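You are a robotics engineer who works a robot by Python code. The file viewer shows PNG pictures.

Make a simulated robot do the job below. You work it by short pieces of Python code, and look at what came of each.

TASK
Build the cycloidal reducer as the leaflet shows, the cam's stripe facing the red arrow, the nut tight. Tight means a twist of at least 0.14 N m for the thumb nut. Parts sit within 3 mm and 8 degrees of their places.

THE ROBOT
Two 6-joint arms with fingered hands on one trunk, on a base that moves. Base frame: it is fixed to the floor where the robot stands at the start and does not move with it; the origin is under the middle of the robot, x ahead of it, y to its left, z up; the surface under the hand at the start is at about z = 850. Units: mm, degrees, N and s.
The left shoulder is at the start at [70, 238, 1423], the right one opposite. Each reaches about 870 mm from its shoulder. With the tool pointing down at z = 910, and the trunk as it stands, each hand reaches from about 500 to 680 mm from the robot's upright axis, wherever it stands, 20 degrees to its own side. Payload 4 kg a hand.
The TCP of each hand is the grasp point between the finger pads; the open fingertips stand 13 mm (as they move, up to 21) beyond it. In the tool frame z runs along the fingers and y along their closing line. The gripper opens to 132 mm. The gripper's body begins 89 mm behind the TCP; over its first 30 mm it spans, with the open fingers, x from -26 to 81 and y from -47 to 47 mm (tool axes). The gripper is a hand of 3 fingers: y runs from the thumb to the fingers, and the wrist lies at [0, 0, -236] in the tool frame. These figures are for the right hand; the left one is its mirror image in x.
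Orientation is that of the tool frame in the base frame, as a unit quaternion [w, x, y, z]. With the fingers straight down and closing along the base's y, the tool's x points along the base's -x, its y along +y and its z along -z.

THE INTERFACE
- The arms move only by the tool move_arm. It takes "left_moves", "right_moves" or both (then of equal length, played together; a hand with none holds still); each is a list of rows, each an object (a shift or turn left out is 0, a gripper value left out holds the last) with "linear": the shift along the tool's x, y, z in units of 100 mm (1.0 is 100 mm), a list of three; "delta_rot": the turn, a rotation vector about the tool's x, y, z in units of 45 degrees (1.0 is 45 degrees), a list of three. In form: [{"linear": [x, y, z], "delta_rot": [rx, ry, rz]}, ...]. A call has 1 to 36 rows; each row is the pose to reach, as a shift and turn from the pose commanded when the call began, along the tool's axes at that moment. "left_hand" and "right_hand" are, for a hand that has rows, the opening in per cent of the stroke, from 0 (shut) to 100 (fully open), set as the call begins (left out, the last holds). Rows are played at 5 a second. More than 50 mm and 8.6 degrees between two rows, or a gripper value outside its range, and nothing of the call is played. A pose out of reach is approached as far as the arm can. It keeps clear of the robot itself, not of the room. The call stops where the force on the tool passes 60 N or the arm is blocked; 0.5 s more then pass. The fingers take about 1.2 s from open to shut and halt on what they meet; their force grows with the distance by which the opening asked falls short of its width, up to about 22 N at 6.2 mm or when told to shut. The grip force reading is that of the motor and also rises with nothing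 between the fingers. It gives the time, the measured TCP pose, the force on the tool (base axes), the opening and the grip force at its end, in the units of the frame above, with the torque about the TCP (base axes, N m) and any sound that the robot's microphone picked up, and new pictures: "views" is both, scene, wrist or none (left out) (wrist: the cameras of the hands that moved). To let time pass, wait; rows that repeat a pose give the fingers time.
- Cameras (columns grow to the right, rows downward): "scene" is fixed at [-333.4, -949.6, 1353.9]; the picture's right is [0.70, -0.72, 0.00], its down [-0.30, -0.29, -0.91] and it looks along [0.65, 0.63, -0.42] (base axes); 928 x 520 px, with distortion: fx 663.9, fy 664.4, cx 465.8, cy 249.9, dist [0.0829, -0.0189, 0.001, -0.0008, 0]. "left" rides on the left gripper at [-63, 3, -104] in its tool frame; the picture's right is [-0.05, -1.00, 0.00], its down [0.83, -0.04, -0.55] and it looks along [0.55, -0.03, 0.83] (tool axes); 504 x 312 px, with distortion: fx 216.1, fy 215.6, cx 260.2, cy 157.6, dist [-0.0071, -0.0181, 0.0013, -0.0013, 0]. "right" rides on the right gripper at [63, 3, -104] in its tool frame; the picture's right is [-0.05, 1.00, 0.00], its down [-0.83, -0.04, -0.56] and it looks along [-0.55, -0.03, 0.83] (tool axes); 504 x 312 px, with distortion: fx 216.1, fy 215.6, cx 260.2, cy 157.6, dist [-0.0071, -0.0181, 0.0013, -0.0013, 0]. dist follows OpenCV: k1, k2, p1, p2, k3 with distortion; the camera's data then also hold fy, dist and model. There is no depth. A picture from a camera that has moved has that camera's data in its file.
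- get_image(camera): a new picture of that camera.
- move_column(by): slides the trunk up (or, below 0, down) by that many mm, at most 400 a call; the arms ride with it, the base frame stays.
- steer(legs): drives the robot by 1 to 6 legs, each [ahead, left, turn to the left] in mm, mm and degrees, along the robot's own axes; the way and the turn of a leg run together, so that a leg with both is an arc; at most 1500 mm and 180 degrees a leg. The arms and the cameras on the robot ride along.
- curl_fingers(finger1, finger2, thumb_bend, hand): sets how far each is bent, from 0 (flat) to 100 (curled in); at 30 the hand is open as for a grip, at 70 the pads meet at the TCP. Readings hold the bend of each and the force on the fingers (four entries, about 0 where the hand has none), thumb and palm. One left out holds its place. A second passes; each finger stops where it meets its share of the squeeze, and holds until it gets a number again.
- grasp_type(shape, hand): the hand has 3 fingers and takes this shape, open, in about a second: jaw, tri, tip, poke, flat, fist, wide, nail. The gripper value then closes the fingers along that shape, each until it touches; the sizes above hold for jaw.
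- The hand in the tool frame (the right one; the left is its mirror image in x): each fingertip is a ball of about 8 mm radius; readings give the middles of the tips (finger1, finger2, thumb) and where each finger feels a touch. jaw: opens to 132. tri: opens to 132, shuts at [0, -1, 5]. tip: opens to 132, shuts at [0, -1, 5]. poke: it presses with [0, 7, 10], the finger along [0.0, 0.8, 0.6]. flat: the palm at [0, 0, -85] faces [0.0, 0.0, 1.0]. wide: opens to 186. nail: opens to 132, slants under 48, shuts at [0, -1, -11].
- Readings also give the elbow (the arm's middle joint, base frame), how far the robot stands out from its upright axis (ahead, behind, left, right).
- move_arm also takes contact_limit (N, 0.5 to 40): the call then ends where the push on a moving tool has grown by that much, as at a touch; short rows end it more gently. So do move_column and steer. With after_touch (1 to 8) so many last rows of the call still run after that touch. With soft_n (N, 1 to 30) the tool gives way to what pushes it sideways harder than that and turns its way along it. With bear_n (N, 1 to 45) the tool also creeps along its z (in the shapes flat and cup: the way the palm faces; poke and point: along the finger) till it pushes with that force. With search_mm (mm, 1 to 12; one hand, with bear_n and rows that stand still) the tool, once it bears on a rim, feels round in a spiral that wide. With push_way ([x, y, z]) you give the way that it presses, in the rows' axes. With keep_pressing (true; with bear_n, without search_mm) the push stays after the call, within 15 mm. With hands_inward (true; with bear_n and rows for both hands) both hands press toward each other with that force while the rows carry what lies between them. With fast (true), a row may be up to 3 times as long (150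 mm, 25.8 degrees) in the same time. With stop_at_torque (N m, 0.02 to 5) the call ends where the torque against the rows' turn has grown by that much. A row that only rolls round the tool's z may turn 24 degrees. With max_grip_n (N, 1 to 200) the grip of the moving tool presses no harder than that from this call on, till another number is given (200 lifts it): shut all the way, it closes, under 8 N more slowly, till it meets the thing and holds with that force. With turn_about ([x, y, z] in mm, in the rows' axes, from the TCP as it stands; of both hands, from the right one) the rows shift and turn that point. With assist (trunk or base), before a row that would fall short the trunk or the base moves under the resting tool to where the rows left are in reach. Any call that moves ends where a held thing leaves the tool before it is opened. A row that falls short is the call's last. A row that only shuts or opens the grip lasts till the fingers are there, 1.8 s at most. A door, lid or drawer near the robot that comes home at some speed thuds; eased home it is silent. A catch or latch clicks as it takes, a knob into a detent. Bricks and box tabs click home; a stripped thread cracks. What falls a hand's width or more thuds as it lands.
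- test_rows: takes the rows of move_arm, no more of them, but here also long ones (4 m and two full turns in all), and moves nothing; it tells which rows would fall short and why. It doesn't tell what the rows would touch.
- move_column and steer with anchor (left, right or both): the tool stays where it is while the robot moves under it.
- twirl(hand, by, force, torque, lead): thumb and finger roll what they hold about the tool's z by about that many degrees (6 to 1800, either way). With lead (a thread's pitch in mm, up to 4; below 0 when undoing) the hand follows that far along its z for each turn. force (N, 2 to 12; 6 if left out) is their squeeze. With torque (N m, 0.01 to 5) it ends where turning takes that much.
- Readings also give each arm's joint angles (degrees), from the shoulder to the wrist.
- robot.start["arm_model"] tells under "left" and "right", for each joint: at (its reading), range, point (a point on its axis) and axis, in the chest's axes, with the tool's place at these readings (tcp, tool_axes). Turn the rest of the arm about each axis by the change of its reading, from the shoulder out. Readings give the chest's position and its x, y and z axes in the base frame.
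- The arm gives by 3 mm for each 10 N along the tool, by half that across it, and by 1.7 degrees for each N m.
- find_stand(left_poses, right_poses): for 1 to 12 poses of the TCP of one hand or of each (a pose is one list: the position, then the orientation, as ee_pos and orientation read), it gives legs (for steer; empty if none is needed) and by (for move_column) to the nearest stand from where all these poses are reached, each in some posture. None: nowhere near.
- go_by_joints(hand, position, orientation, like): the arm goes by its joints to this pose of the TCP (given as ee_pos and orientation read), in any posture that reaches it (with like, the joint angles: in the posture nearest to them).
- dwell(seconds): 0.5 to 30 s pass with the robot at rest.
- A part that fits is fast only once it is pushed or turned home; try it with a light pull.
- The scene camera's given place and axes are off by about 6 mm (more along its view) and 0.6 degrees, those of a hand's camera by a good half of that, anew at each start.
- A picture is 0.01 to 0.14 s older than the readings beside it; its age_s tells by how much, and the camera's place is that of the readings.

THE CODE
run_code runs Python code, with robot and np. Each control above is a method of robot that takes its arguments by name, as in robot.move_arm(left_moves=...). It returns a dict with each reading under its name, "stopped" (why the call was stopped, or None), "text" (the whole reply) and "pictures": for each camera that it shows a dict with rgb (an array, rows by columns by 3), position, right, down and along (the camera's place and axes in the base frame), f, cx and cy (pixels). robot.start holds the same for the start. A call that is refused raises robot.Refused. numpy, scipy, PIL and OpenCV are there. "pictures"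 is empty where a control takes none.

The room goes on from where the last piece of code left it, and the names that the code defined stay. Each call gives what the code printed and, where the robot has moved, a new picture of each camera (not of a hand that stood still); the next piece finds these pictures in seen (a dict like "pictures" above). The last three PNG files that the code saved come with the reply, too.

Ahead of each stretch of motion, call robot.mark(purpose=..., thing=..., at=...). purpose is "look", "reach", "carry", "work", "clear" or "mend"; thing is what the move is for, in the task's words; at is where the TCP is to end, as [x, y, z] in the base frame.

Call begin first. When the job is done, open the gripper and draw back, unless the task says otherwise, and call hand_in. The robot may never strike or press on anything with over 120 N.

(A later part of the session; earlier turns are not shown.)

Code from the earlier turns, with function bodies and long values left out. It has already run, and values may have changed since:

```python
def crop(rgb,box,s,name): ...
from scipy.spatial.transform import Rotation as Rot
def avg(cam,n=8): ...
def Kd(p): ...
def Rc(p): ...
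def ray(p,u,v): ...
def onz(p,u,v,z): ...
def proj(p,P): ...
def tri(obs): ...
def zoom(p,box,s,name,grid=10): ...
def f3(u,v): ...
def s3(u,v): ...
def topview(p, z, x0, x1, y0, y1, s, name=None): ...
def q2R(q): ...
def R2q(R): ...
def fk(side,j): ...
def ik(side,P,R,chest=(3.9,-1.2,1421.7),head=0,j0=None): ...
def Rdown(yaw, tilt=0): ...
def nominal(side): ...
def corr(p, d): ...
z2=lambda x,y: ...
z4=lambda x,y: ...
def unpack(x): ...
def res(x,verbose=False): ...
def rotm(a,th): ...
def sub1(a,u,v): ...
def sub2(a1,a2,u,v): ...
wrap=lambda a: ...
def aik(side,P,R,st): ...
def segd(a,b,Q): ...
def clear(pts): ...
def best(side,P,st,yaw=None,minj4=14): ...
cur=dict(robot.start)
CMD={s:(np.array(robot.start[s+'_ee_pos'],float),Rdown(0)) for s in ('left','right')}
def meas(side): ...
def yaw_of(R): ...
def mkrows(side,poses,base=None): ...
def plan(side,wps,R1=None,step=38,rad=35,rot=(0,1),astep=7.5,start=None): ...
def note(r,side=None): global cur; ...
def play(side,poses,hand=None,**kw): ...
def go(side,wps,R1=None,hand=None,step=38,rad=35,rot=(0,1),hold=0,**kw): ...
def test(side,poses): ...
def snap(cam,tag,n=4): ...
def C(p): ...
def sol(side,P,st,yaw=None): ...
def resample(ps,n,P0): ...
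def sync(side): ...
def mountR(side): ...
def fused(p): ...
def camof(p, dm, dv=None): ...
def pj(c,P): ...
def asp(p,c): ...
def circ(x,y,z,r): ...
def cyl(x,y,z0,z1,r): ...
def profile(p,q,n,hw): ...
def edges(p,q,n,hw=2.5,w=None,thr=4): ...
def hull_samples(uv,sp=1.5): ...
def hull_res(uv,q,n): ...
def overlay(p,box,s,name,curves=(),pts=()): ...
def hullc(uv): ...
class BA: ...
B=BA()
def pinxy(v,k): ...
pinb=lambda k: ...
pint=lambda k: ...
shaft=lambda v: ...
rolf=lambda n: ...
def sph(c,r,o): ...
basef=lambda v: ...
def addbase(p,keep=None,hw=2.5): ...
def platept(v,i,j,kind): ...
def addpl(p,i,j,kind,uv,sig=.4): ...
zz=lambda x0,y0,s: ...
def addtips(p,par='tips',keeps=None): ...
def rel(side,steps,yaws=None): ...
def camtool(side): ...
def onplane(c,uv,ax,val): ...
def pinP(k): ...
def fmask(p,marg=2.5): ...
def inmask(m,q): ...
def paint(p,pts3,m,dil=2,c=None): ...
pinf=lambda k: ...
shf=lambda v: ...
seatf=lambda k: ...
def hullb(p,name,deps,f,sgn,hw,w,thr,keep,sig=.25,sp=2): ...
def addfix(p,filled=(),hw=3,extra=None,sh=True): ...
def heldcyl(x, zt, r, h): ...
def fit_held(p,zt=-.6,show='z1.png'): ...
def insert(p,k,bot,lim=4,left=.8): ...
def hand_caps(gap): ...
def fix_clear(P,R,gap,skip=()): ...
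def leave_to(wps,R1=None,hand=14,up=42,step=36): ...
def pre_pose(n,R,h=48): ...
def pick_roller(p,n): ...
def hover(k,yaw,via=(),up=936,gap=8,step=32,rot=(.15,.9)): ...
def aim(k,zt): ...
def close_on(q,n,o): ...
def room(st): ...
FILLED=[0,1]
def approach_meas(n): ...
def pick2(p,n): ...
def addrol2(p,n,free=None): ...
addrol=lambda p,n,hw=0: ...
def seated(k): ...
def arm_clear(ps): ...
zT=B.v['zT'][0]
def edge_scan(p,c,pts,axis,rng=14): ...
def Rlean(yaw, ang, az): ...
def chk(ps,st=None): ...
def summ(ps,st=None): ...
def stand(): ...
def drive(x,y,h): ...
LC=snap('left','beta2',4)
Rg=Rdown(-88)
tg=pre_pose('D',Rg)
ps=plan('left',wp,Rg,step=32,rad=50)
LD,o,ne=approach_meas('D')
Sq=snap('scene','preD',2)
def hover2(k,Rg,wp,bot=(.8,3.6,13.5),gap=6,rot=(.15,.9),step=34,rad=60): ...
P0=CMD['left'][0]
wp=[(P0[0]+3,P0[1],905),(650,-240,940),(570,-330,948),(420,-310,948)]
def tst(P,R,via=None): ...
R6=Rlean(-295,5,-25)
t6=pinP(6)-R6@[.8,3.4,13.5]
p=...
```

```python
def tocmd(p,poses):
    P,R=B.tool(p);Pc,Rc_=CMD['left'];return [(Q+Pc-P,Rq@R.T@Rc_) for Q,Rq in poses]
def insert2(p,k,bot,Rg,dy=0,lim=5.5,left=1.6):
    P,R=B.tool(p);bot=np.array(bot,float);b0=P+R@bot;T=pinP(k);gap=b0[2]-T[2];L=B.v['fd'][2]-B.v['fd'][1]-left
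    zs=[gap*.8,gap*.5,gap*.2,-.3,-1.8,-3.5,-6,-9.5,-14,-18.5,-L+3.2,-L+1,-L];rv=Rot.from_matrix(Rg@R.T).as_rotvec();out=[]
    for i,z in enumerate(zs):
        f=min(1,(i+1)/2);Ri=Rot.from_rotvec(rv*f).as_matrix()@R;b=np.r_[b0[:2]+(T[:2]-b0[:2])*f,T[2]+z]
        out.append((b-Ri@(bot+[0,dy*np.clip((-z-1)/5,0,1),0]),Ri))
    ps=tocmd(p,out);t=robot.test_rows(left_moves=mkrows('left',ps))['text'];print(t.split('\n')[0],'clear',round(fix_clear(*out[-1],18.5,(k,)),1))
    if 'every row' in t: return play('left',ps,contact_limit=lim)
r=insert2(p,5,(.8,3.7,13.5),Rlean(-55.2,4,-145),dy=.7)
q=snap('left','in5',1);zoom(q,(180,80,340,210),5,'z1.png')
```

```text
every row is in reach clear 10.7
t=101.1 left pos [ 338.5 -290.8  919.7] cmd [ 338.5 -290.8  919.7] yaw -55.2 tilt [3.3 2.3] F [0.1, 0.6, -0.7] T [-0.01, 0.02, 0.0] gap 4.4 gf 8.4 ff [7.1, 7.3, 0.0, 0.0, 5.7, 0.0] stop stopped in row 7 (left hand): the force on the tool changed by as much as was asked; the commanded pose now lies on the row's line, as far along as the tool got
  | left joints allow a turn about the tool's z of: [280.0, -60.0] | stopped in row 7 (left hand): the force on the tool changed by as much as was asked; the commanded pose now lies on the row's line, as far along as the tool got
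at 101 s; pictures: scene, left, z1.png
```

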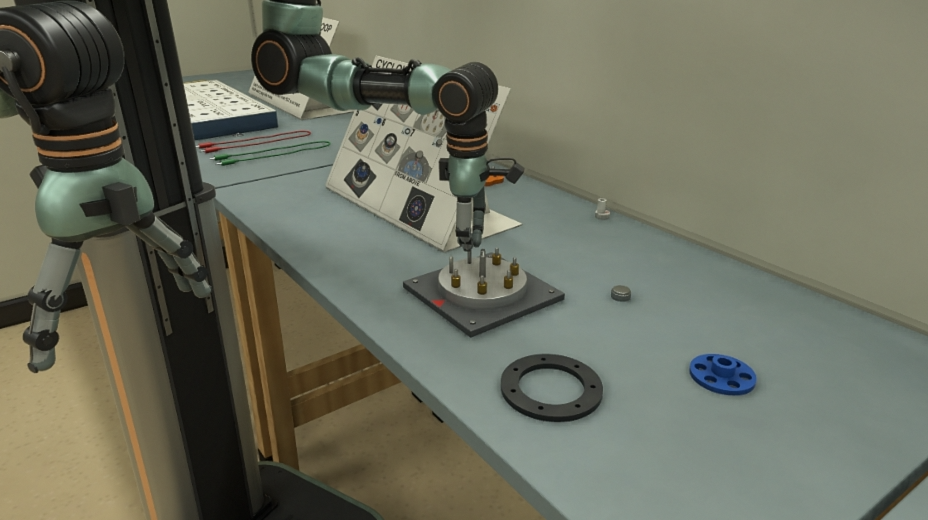

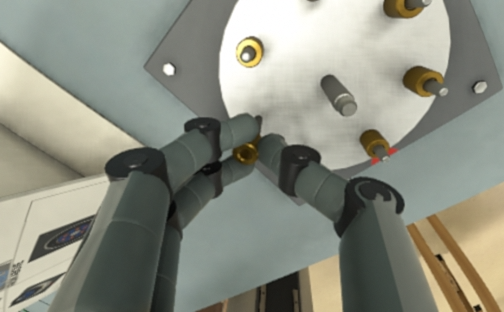

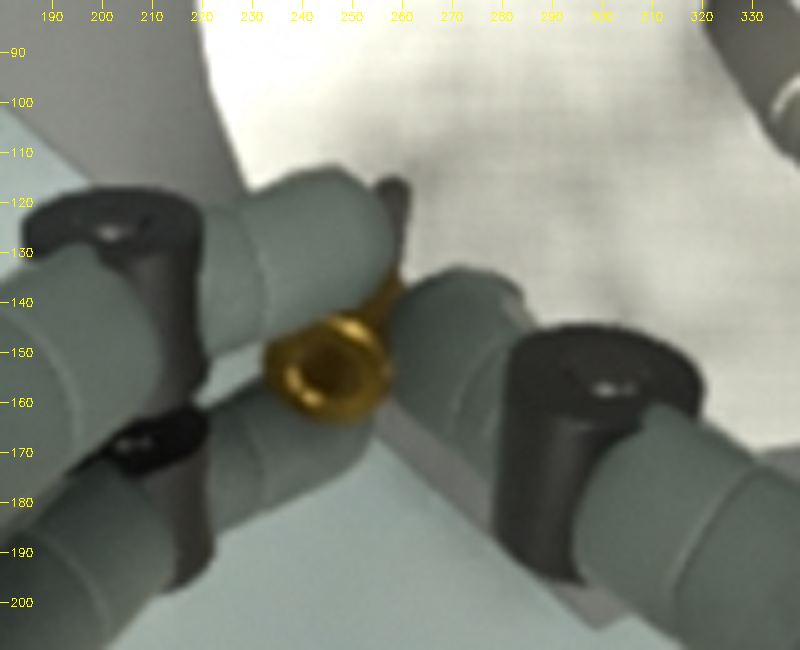

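```python
q=snap('left','miss5',8);Sq=snap('scene','miss5',6)
for hw in (4,2.5): addfix(q,FILLED,hw);B.solve()
P,R=B.tool(q);o=R.T@(pinP(5)-P);print(P,o,B.v[B.vi(q)],cur['left_fingertips'])
def boost(p,g=2.2):
    q=dict(p);q['rgb']=np.clip(255*(p['f32']/255)**(1/1.5)*1.15,0,255).astype(np.uint8);return q
ct=camtool('left')
for x,zt,nm in [([1.0,6.8,1.0,4.8],-1.5,'z1.png')]:
    top,bot=heldcyl(x,zt,6.8,13.8);overlay(boost(q),(225,110,285,175),13,nm,[pj(ct,top),pj(ct,bot),hullc(pj(B.cam(q),pinf(5)(B.v)))])
overlay(boost(p),(225,110,285,175),13,'z0.png',[hullc(pj(B.cam(p),pinf(5)(B.v)))])
overlay(boost(Sq),(450,222,490,268),18,'z2.png',[hullc(pj(B.cam(Sq),pinf(5)(B.v)))])
```

```text
[ 339.37457333 -292.0075982   920.02423667] [-0.73727589  2.01587517 13.2107169 ] [ 0.19826384 -0.8533813   0.27360153 -0.01613456 -0.00235931  0.00497743] [[-11.6, 7.4, 3.9], [11.9, 8.5, 5.3], [0.0, -6.9, 1.7]]
at 101 s; pictures: z1.png, z0.png, z2.png
```

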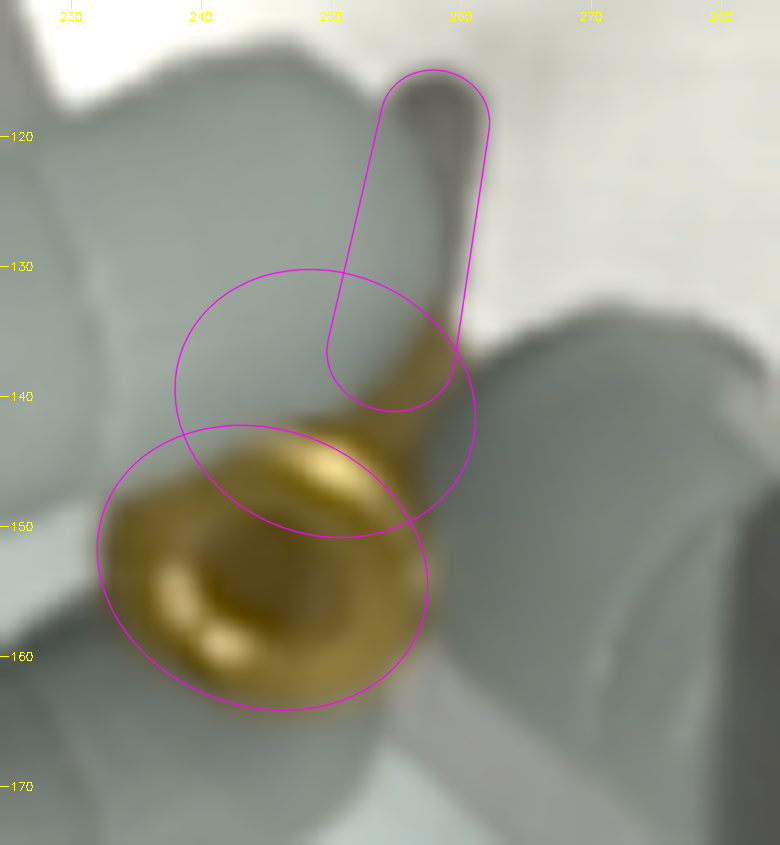

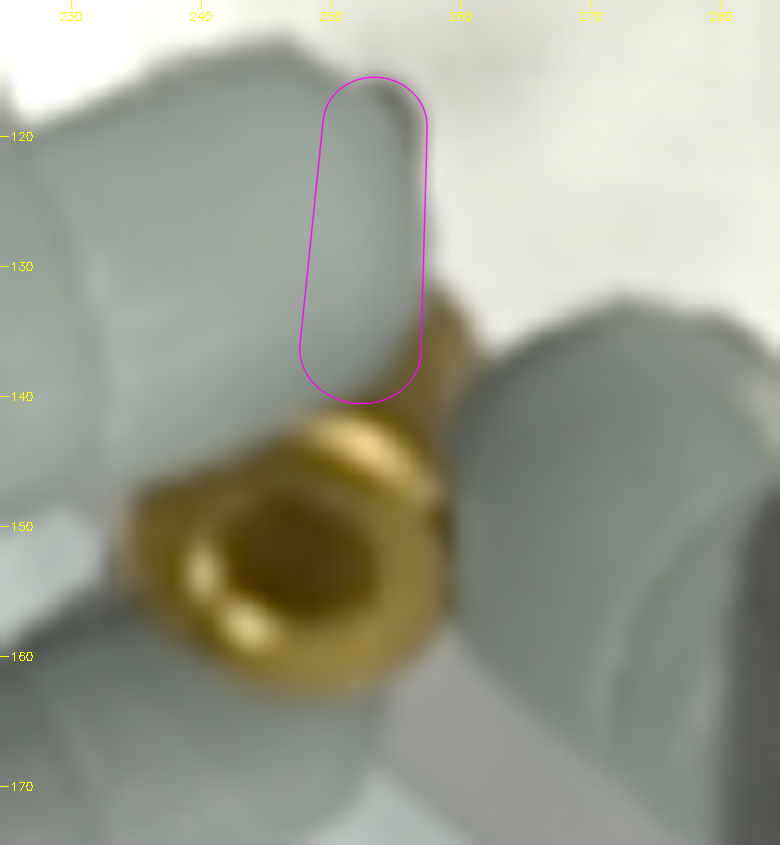

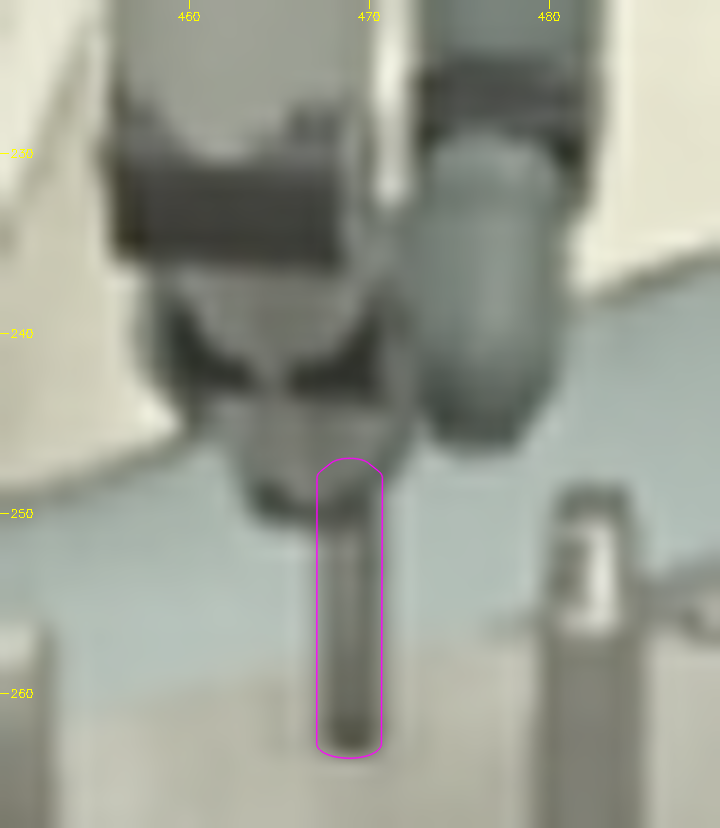

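```python
robot.mark(purpose='mend',thing='roller',at=[float(pinP(5)[0]),float(pinP(5)[1]),894.])
bot=np.array([1.0,4.7,12.3]);d=pinP(5)-(P+R@bot);d[2]=.3;print(d)
CMD['left']=(CMD['left'][0],Rlean(-55.2,4,-145))
play('left',rel('left',[d*.6,d]))
q=snap('left','re5',4)
for hw in (4,2.5): addfix(q,FILLED,hw);B.solve()
P,R=B.tool(q);o=R.T@(pinP(5)-P);print(P,o,cur['left_fingertips'])
top,bt=heldcyl([1,6.8,1,4.8],-1.5,6.8,13.8);overlay(boost(q),(225,110,285,175),11,'z1.png',[pj(ct,top),pj(ct,bt),hullc(pj(B.cam(q),pinf(5)(B.v)))])
```

```text
[-1.15407189 -2.91853775  0.3       ]
t=101.8 left pos [ 337.3 -294.8  920.2] cmd [ 337.3 -293.7  920. ] yaw -55.2 tilt [3.3 2.3] F [1.0, -0.1, 0.4] T [0.02, -0.01, 0.03] gap 4.4 gf 8.4 ff [7.3, 7.5, 0.0, 0.0, 5.8, 0.0] stop None
  | left joints allow a turn about the tool's z of: [280.0, -60.0]
[ 337.5212948  -294.15030291  920.43481183] [-0.02621934  4.69863265 13.82610096] [[-12.3, 8.9, 3.9], [11.9, 8.5, 5.3], [0.0, -6.9, 1.7]]
at 102 s; pictures: scene, z1.png
```

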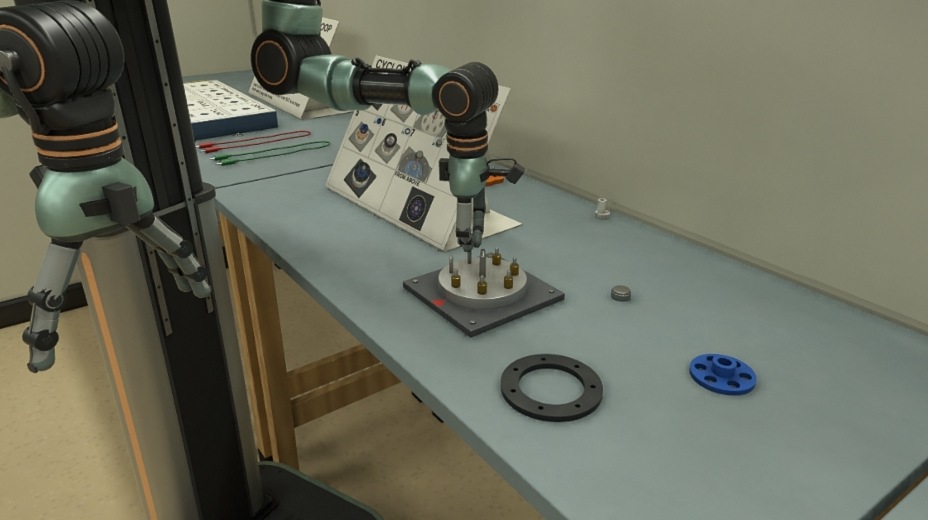

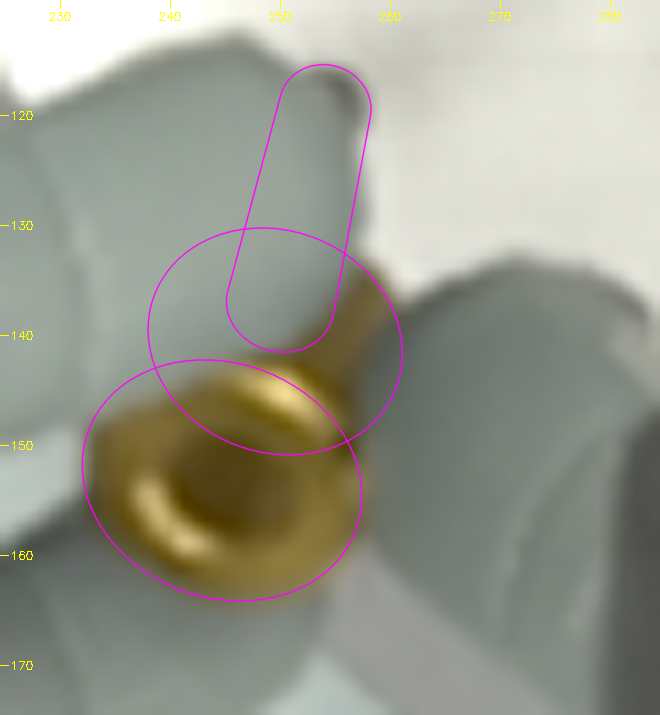

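```python
d=R@np.array([-.8,0,0]);d[2]=0;e=R@np.array([0,-.6,0]);e[2]=0
r=play('left',rel('left',[d*min(1,(i+1)/1.5)+e*np.clip((z-3)/5,0,1)-[0,0,z] for i,z in enumerate((.5,1.5,3,4.5,7,10.5,15,19.5,23,25,26))]),contact_limit=5.5)
q=snap('left','in5b',1);zoom(q,(180,80,340,210),5,'z1.png')
```

```text
t=104.3 left pos [ 337.2 -295.1  893. ] cmd [ 337.3 -294.7  894. ] yaw -55.2 tilt [3.2 2.4] F [-0.3, 2.4, 1.9] T [0.0, 0.01, -0.02] gap 4.3 gf 8.1 ff [6.4, 8.1, 0.0, 0.0, 6.9, 0.0] stop None
  | left joints allow a turn about the tool's z of: [280.0, -60.0]
at 104 s; pictures: scene, left, z1.png
```

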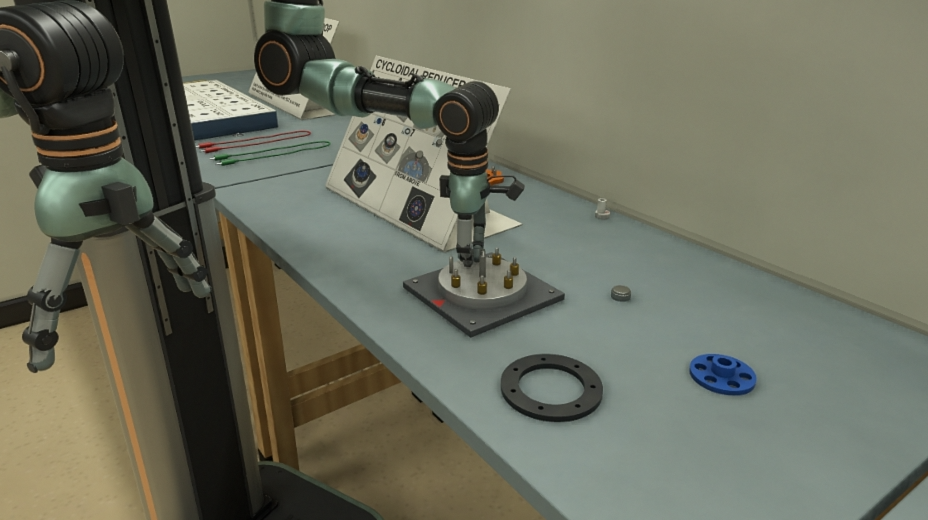

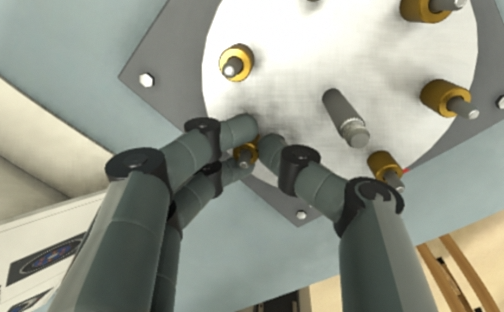

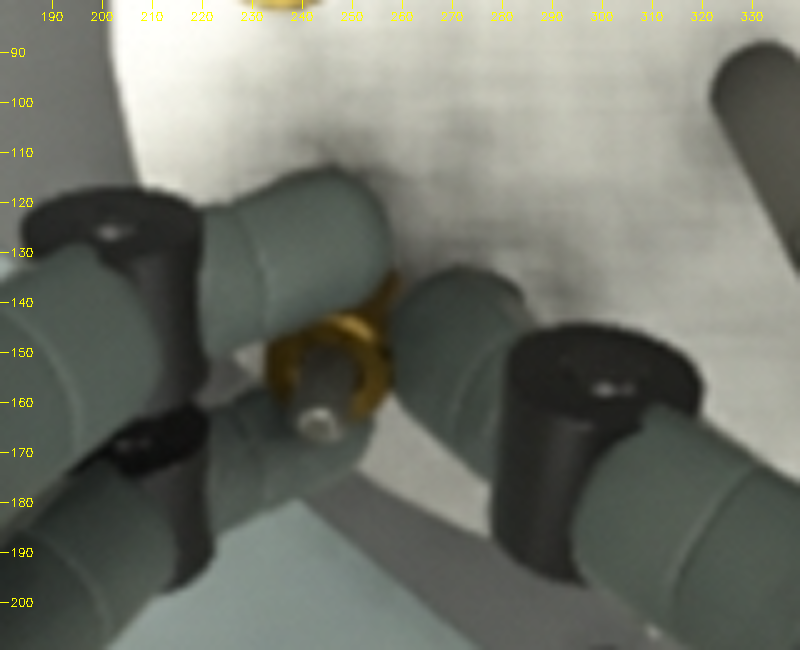

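```python
FILLED.append(5)
RG=Rlean(-189,5,171);tg=np.r_[B.v['rG'],zT+49]-RG@[.5,2.5,0]+[-1.5,0,0]
robot.mark(purpose='reach',thing='roller',at=[float(tg[0]),float(tg[1]),865.5])
P0,R0_=CMD['left'];ps=[(P0,R0_)]+plan('left',[P0+[0,0,56],(560,-335,950),(690,-150,928),(745,30,905),tg],RG,step=38,rad=50,rot=(.08,.8),astep=8)
print(len(ps));o=summ(ps+[(tg-[0,0,34],RG)]);t=robot.test_rows(left_moves=mkrows('left',ps+[(tg-[0,0,34],RG)]))['text'];print(t.split('\n')[0])
print([round(fix_clear(P,R,18.5,(5,))) for P,R in ps[:8]])
if 'every row' in t and min(x[0] for x in o if x)>75:
    play('left',ps,14);LG,o,ne=approach_meas('G');print(cur['left_elbow'],cur['left_joint angles'])
    Sq=snap('scene','preG',3);overlay(Sq,(420,230,530,310),9,'z2.png',[hullc(pj(B.cam(Sq),seatf(k)(B.v))) for k in FILLED])
```

```text
26
none [] min arm-leaflet,hand-leaflet,wrist-wall,hand-wall [68, 70, 79, 32] jmin [ -55   -7   41  -11 -101  -89] jmax [  4  72 106 115 -29 110]
every row is in reach
[10, 13, 18, 32, 33, 50, 76, 103]
at 104 s; pictures: scene
```

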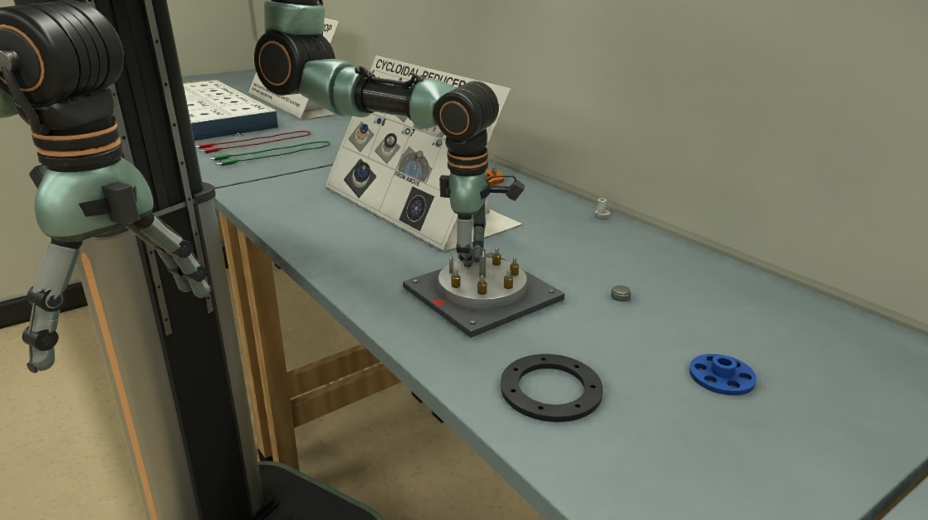

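```python
ps=[(P0,R0_)]+plan('left',[P0+[0,0,60],(560,-335,978),(690,-150,935),(745,30,905),tg],RG,step=38,rad=50,rot=(.08,.8),astep=8)
o=summ(ps+[(tg-[0,0,34],RG)]);t=robot.test_rows(left_moves=mkrows('left',ps+[(tg-[0,0,34],RG)]))['text'];print(t.split('\n')[0])
if 'every row' in t and min(x[0] for x in o if x)>75:
    play('left',ps,14);LG,o,ne=approach_meas('G');print(cur['left_elbow'],cur['left_joint angles'])
    Sq=snap('scene','preG',3);overlay(Sq,(420,230,530,310),9,'z2.png',[hullc(pj(B.cam(Sq),seatf(k)(B.v))) for k in FILLED])
```

```text
none [] min arm-leaflet,hand-leaflet,wrist-wall,hand-wall [86, 64, 79, 32] jmin [ -56   -7   41  -11 -103  -89] jmax [  4  73 107 115 -29 110]
every row is in reach
t=111.3 left pos [774.5 121.4 900.5] cmd [772.4 120.8 899.7] yaw 171.3 tilt [ 4.8 -0.6] F [0.6, -1.3, -0.4] T [0.04, 0.0, -0.03] gap 18.3 gf 0.0 ff [0.1, 0.1, 0.1, 0.0, 0.0, 0.1] stop None
  | left joints allow a turn about the tool's z of: [80.0, -250.0]
pre G [-4.95  4.81 49.59] [773.2 116.3] [ 0.27  0.22  0.03 -0.   -0.    0.  ] 52
[546.2, 143.3, 1380.0] [-52.2, 64.4, 0.0, 52.4, 115.5, -33.2, -85.0]
at 111 s; pictures: scene, left, z0.png, z2.png
```

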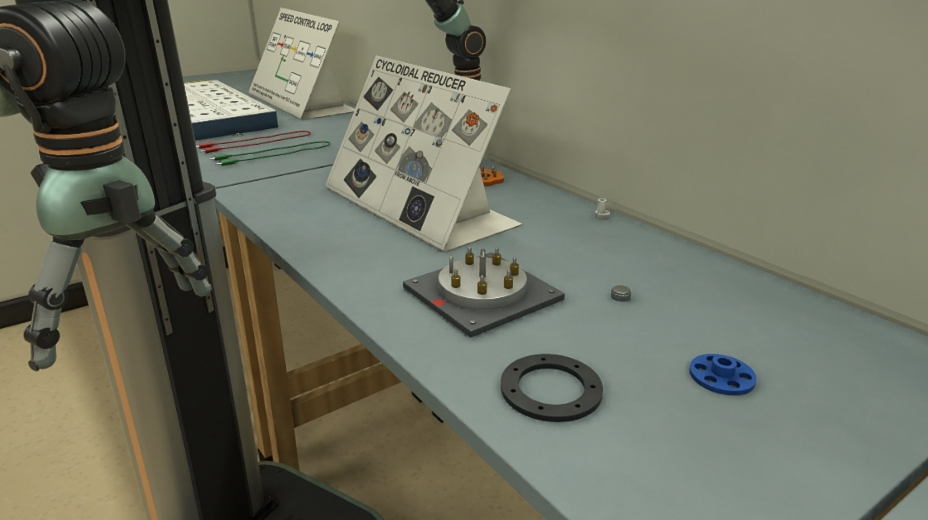

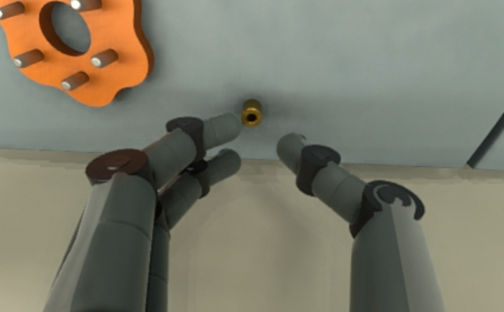

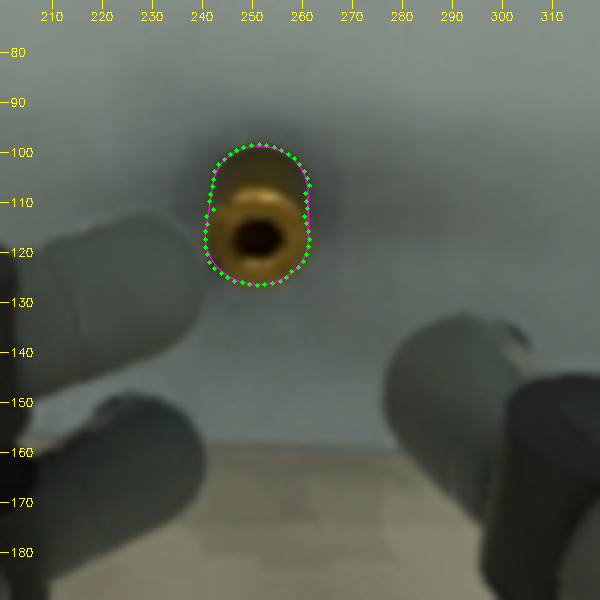

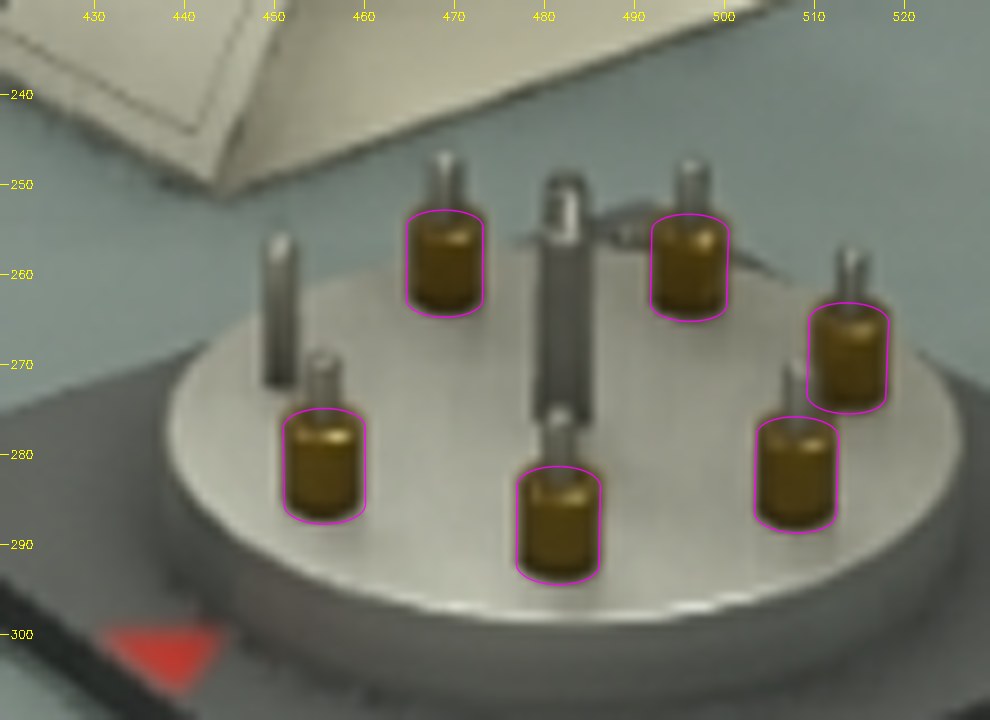

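```python
def need(p,n):
    P,R=B.tool(p);return np.r_[B.v['r'+n],B.v['zT']+9.9]-R@[.4,2.6,4.9]-P
d=need(LG,'G');print(d);h=-d[2];dl=d*[1,1,0]
zs=list(np.linspace(0,h-5,int((h-5)/4.8)+2)[1:])+[h-2.2,h-.8,h]
play('left',rel('left',[dl*min(1,(i+1)/2)-[0,0,z] for i,z in enumerate(zs)]),hand=18,contact_limit=2)
LG2=snap('left','atG',3)
for rep in range(2): addrol2(LG2,'G');B.solve()
d=need(LG2,'G');print(d)
if np.abs(d).max()<3:
    play('left',rel('left',[d]*7),hand=0,max_grip_n=6);note(robot.dwell(seconds=.5),'left');g=snap('left','gripG',3);print(cur['left_fingertips'])
    zoom(boost(g),(225,110,285,175),11,'z1.png')
```

```text
[ -1.86525914  -1.89001831 -35.08125366]
t=114.0 left pos [770.2 119.8 866.2] cmd [770.2 119.8 866.2] yaw 171.3 tilt [ 4.8 -0.7] F [-0.2, -0.2, 0.8] T [-0.03, 0.03, 0.0] gap 22.2 gf 0.0 ff [0.8, 0.0, 0.1, 0.0, 0.0, 0.1] stop stopped in row 10 (left hand): the force on the tool changed by as much as was asked; the commanded pose now lies on the row's line, as far along as the tool got
  | left joints allow a turn about the tool's z of: [80.0, -260.0] | stopped in row 10 (left hand): the force on the tool changed by as much as was asked; the commanded pose now lies on the row's line, as far along as the tool got
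[ 2.21081475 -1.07904105 -0.35451253]
t=115.5 left pos [771.9 116.4 866.2] cmd [772.4 118.7 865.8] yaw 171.3 tilt [ 4.6 -0.8] F [-0.5, -0.1, 3.2] T [-0.02, 0.05, -0.01] gap 1.1 gf 5.8 ff [8.9, 2.8, 0.0, 0.0, 5.8, 0.0] stop None
  | left joints allow a turn about the tool's z of: [80.0, -260.0]
t=116.0 left pos [772.  116.5 866.3] cmd [772.4 118.7 865.8] yaw 171.3 tilt [ 4.6 -0.8] F [0.7, -0.3, 4.0] T [-0.04, 0.01, -0.01] gap 0.8 gf 6.3 ff [9.2, 2.6, 0.1, 0.0, 5.3, 0.0] stop None
[[-12.8, 12.8, 5.6], [12.5, 4.7, 4.9], [-0.5, -7.7, 4.2]]
at 116 s; pictures: scene, left, z1.png
```

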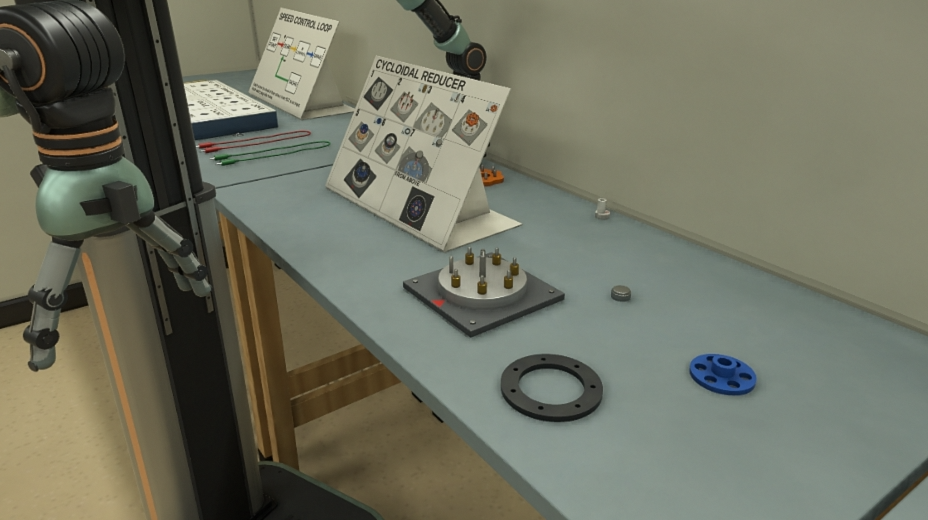

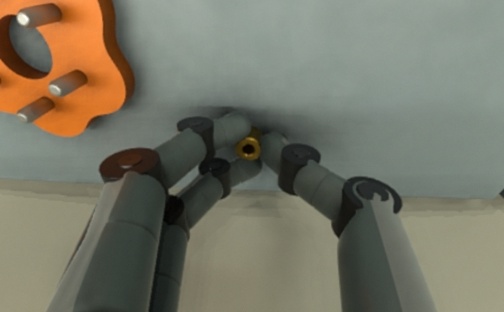

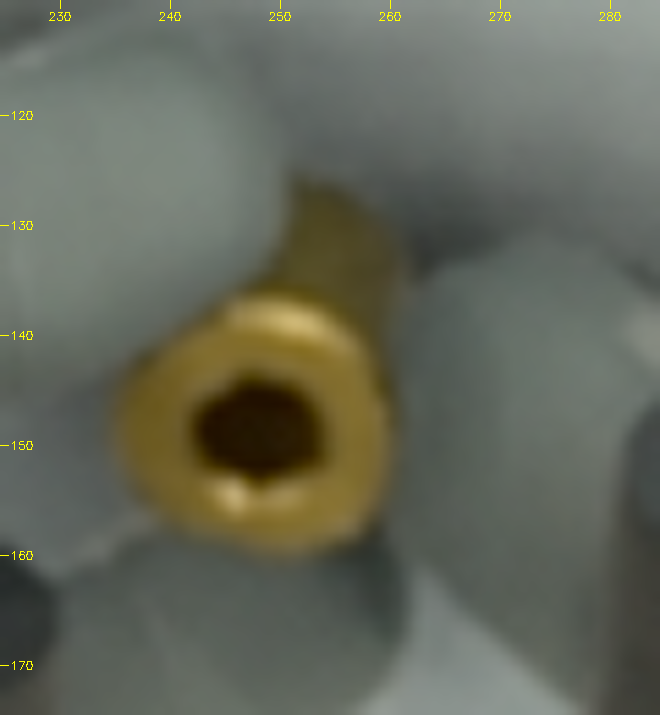

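```python
robot.mark(purpose='mend',thing='roller',at=[772.,116.,867.])
P,R=B.tool(g);d=R@np.array([-.9,2.0,0]);d[2]=1.6
play('left',[CMD['left']]+rel('left',[d*[.5,.5,1],d]),hand=12)
LG3=snap('left','atG2',3);B.par('rG2',B.v['rG'].copy())
for rep in range(2): addrol2(LG3,'G2');B.solve()
P,R=B.tool(LG3);print(need(LG3,'G2'),R.T@(np.r_[B.v['rG2'],zT+9.9]-P),B.v['rG2'],cur['left_fingertips'])
overlay(boost(LG3),(225,110,285,175),11,'z1.png',[hullc(pj(B.cam(LG3),rolf('G2')(B.v)))])
```

```text
t=117.9 left pos [771.3 116.2 865.9] cmd [771.2 116.9 867.4] yaw 171.3 tilt [ 4.8 -0.7] F [0.2, 0.7, 0.2] T [0.01, 0.02, -0.03] gap 17.0 gf 0.1 ff [0.1, 0.0, 0.1, 0.1, 0.0, 0.1] stop None
  | left joints allow a turn about the tool's z of: [80.0, -260.0]
[-2.08106953 -2.92837552 -0.67351162] [-1.25670774  5.80969952  5.34557182] [769.88770556 110.98602064] [[-12.3, 16.5, 4.9], [11.6, 15.2, 5.2], [0.4, -14.0, 3.5]]
at 118 s; pictures: scene, left, z1.png
```

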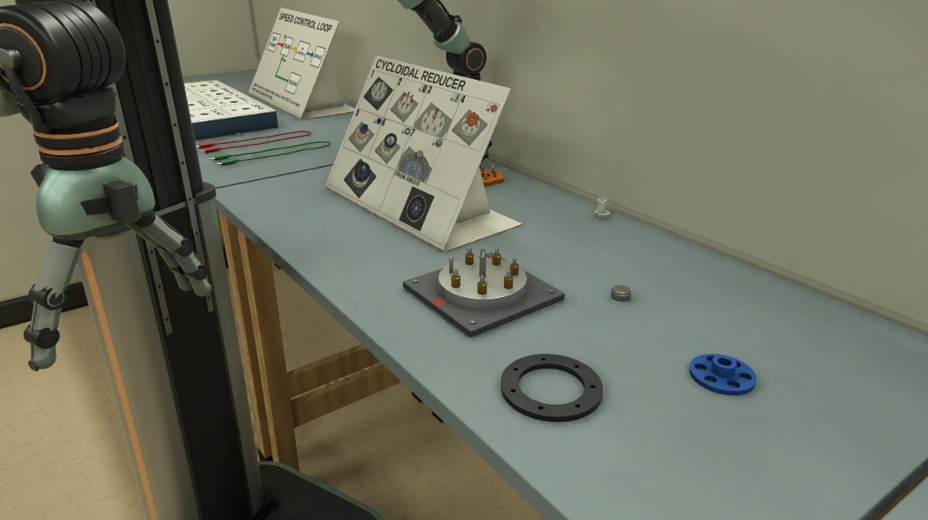

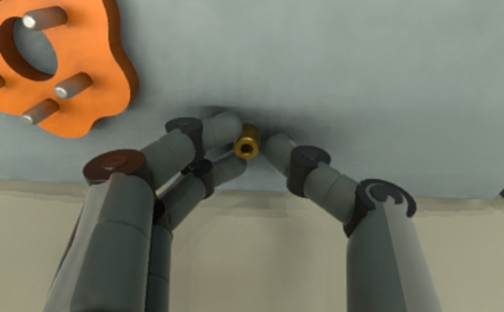

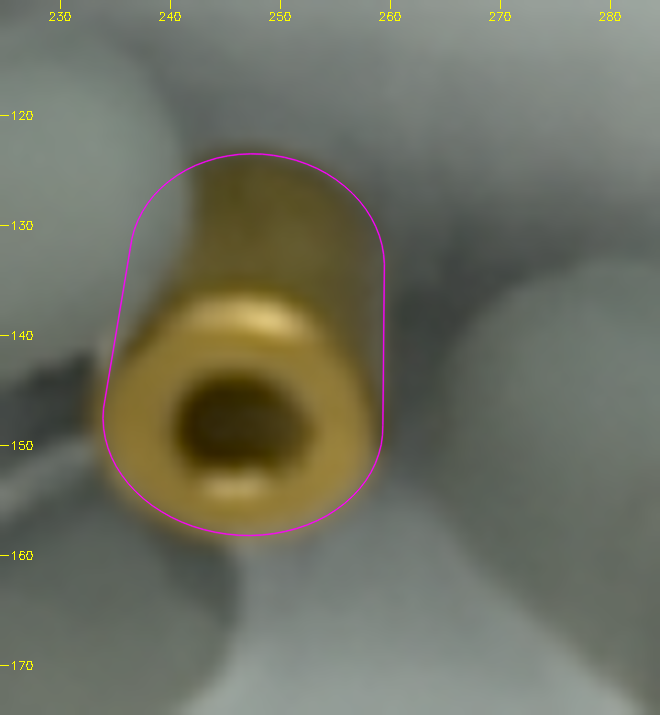

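```python
d=need(LG3,'G2');d[2]=0
play('left',rel('left',[d*.6,d]))
LG4=snap('left','atG3',3)
for rep in range(2): addrol2(LG4,'G2');B.solve()
P,R=B.tool(LG4);d=need(LG4,'G2');print(d,R.T@(np.r_[B.v['rG2'],zT+9.9]-P))
if np.abs(d[:2]).max()<1.3 and cur['left_finger forces'][0]<.3:
    play('left',[CMD['left']]*4,hand=0,max_grip_n=6);note(robot.dwell(seconds=.5),'left');g=snap('left','gripG2',3);print(cur['left_fingertips'])
    zoom(boost(g),(225,110,285,175),11,'z1.png')
```

```text
t=118.7 left pos [770.3 111.6 867.3] cmd [769.1 114.  867.4] yaw 171.3 tilt [ 4.8 -0.8] F [0.2, 0.1, 0.3] T [-0.01, -0.02, -0.01] gap 17.3 gf 0.0 ff [0.1, 0.1, 0.0, 0.0, 0.0, 0.0] stop None
  | left joints allow a turn about the tool's z of: [80.0, -250.0]
[-0.16359435  1.52028528 -1.45245577] [-0.10742712  1.12118268  6.23190362]
at 119 s; pictures: scene, left
```

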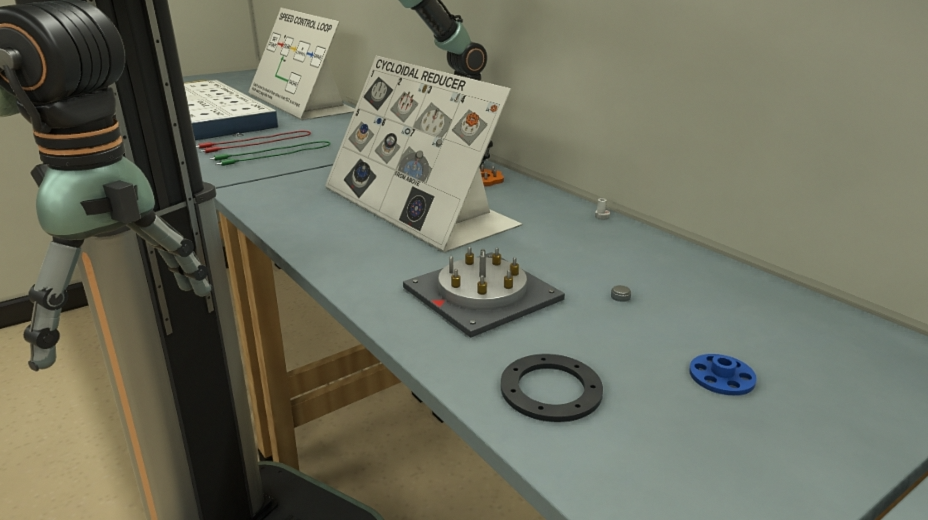

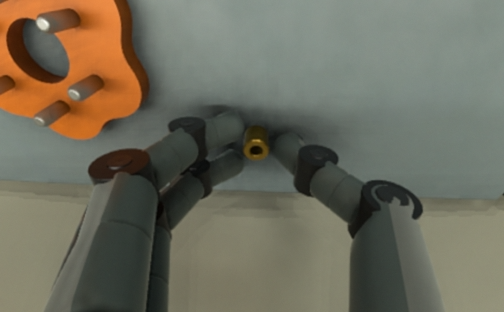

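```python
play('left',[CMD['left']]*4,hand=0,max_grip_n=6);note(robot.dwell(seconds=.5),'left');g=snap('left','gripG2',3);print(cur['left_fingertips'])
zoom(boost(g),(225,110,285,175),11,'z1.png')
def plan_yaw(wps,yaw0,yaw1,lean0,lean1,step=36,rad=50,rot=(.2,.9),astep=8):
    # lean: (deg, azimuth of the wrist); yaw may run over 180 degrees
    P0=CMD['left'][0]
    for st in np.arange(step,5,-1):
        ps=plan('left',wps,None,st,rad);A=np.array([P0]+[p for p,_ in ps]);s=np.cumsum(np.linalg.norm(np.diff(A,axis=0),axis=1));g=np.clip((s/s[-1]-rot[0])/(rot[1]-rot[0]),0,1)
        if np.diff(np.r_[0,g]).max()*abs(yaw1-yaw0)<=astep or len(ps)>=35: break
    l0=lean0[0]*np.array([np.cos(np.radians(lean0[1])),np.sin(np.radians(lean0[1]))]);l1=lean1[0]*np.array([np.cos(np.radians(lean1[1])),np.sin(np.radians(lean1[1]))]);out=[]
    for (P,_),gi in zip(ps,g):
        l=l0+(l1-l0)*gi;out.append((P,Rlean(yaw0+(yaw1-yaw0)*gi,np.linalg.norm(l),np.degrees(np.arctan2(l[1],l[0])))))
    return out
P0=CMD['left'][0]
for yaw,ln in [(-295,(5,-25)),(-295,(4,0)),(-295,(6,0))]:
    R6=Rlean(yaw,*ln);tg=pinP(6)+[0,0,5]-R6@[.3,3.4,14.5]
    ps=plan_yaw([(P0[0]-3,P0[1],903),(740,20,906),(690,-150,935),(560,-340,980),(400,-325,960),(tg[0],tg[1],946),tg],-189,yaw,(5,171),ln,rot=(.3,.9))
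    summ(ps);print(len(ps),robot.test_rows(left_moves=mkrows('left',ps+[(tg-[0,0,32],R6)]))['text'].split('\n')[0])
```

```text
t=120.1 left pos [770.2 112.  867.2] cmd [769.1 114.  867.4] yaw 171.3 tilt [ 4.8 -0.8] F [0.1, 0.9, 0.4] T [0.01, 0.0, 0.0] gap 5.2 gf 5.6 ff [2.8, 2.6, 0.0, 0.1, 4.0, 0.1] stop None
  | left joints allow a turn about the tool's z of: [80.0, -250.0]
t=120.6 left pos [770.2 111.9 867.1] cmd [769.1 114.  867.4] yaw 171.3 tilt [ 4.8 -0.8] F [1.5, -0.5, 0.7] T [0.01, 0.03, -0.01] gap 5.2 gf 5.5 ff [3.0, 3.0, 0.1, 0.0, 3.8, 0.0] stop None
[[-11.7, 7.3, 5.2], [12.3, 10.0, 4.9], [0.0, -10.9, 3.6]]
none [] min arm-leaflet,hand-leaflet,wrist-wall,hand-wall [87, 27, 83, 35] jmin [ -57   -8   51   -4 -103 -130] jmax [  7  72 106 110 -28 -30]
24 every row is in reach
none [] min arm-leaflet,hand-leaflet,wrist-wall,hand-wall [87, 26, 83, 35] jmin [ -57   -8   51   -4 -101 -131] jmax [  6  72 107 110 -28 -30]
24 every row is in reach
none [] min arm-leaflet,hand-leaflet,wrist-wall,hand-wall [87, 27, 83, 35] jmin [ -57   -7   51   -1 -101 -130] jmax [  6  72 107 110 -28 -30]
24 every row is in reach
at 121 s; pictures: scene, left, z1.png
```

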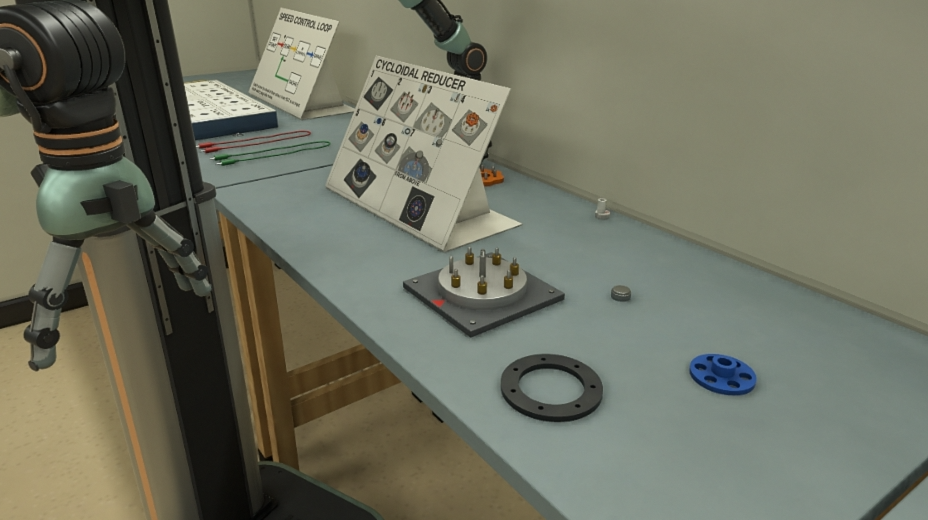

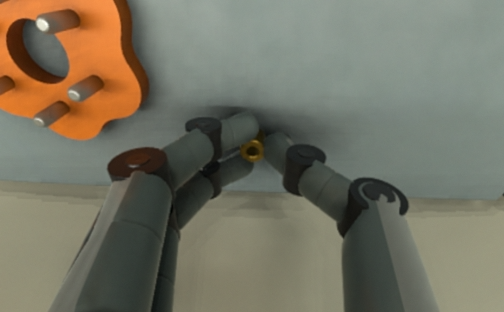

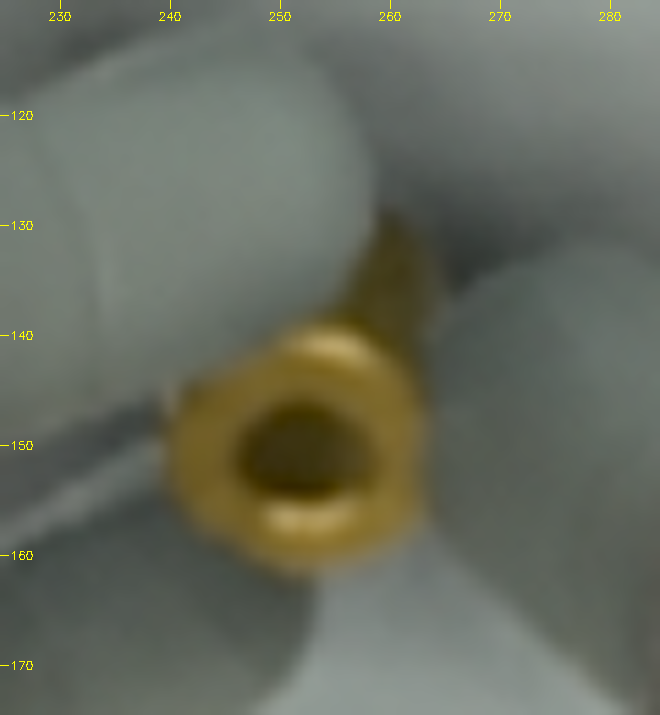

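```python
ln=(4.7,22);R6=Rlean(-295,*ln);tg=pinP(6)+[0,0,5]-R6@[-.7,2.6,15]
ps=plan_yaw([(P0[0]-3,P0[1],904),(740,20,907),(690,-150,935),(590,-385,980),(400,-365,965),(tg[0],tg[1],948),tg],-189,-295,(5,171),ln,rot=(.4,.92),rad=60)
o=summ(ps);t=robot.test_rows(left_moves=mkrows('left',ps+[(tg-[0,0,32],R6)]))['text'].split('\n')[0];print(len(ps),t,fix_clear(tg-[0,0,31],R6,18.5,(6,)),[round(fix_clear(P,R,5,())) for P,R in ps[-7:]])
robot.mark(purpose='carry',thing='roller',at=[float(tg[0]),float(tg[1]),895.])
if 'every' in t and min(x[1] for x in o)>45:
    play('left',ps);p,h=aim(6,.9)
    overlay(boost(p),(225,110,285,175),12,'z0.png',[hullc(pj(B.cam(p),pinf(6)(B.v)))])
```

```text
none [] min arm-leaflet,hand-leaflet,wrist-wall,hand-wall [87, 50, 83, 35] jmin [ -58   -8   50   -3 -100 -131] jmax [ 15  73 108 111 -28 -25]
28 every row is in reach 10.08200648920991 [75, 52, 41, 20, 20, 20, 10]
t=127.4 left pos [ 303.7 -298.2  926.3] cmd [ 302.  -295.1  926.9] yaw 65.2 tilt [-4.4 -1.7] F [0.3, 0.3, -0.3] T [0.02, 0.05, 0.0] gap 5.1 gf 5.2 ff [3.4, 3.2, 0.0, 0.0, 3.6, 0.0] stop None
  | left joints allow a turn about the tool's z of: [40.0, -300.0]
[[-11.7, 7.3, 5.2], [12.3, 10.0, 4.9], [0.1, -9.8, 4.7]]
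held [ 1.07  3.65 -0.25  2.3   6.24] pin [-2.5   3.86 18.97] dv [-0.52  0.79  0.23 -0.   -0.01 -0.01] 106
at 127 s; pictures: scene, left, z2.png, z1.png, z0.png
```

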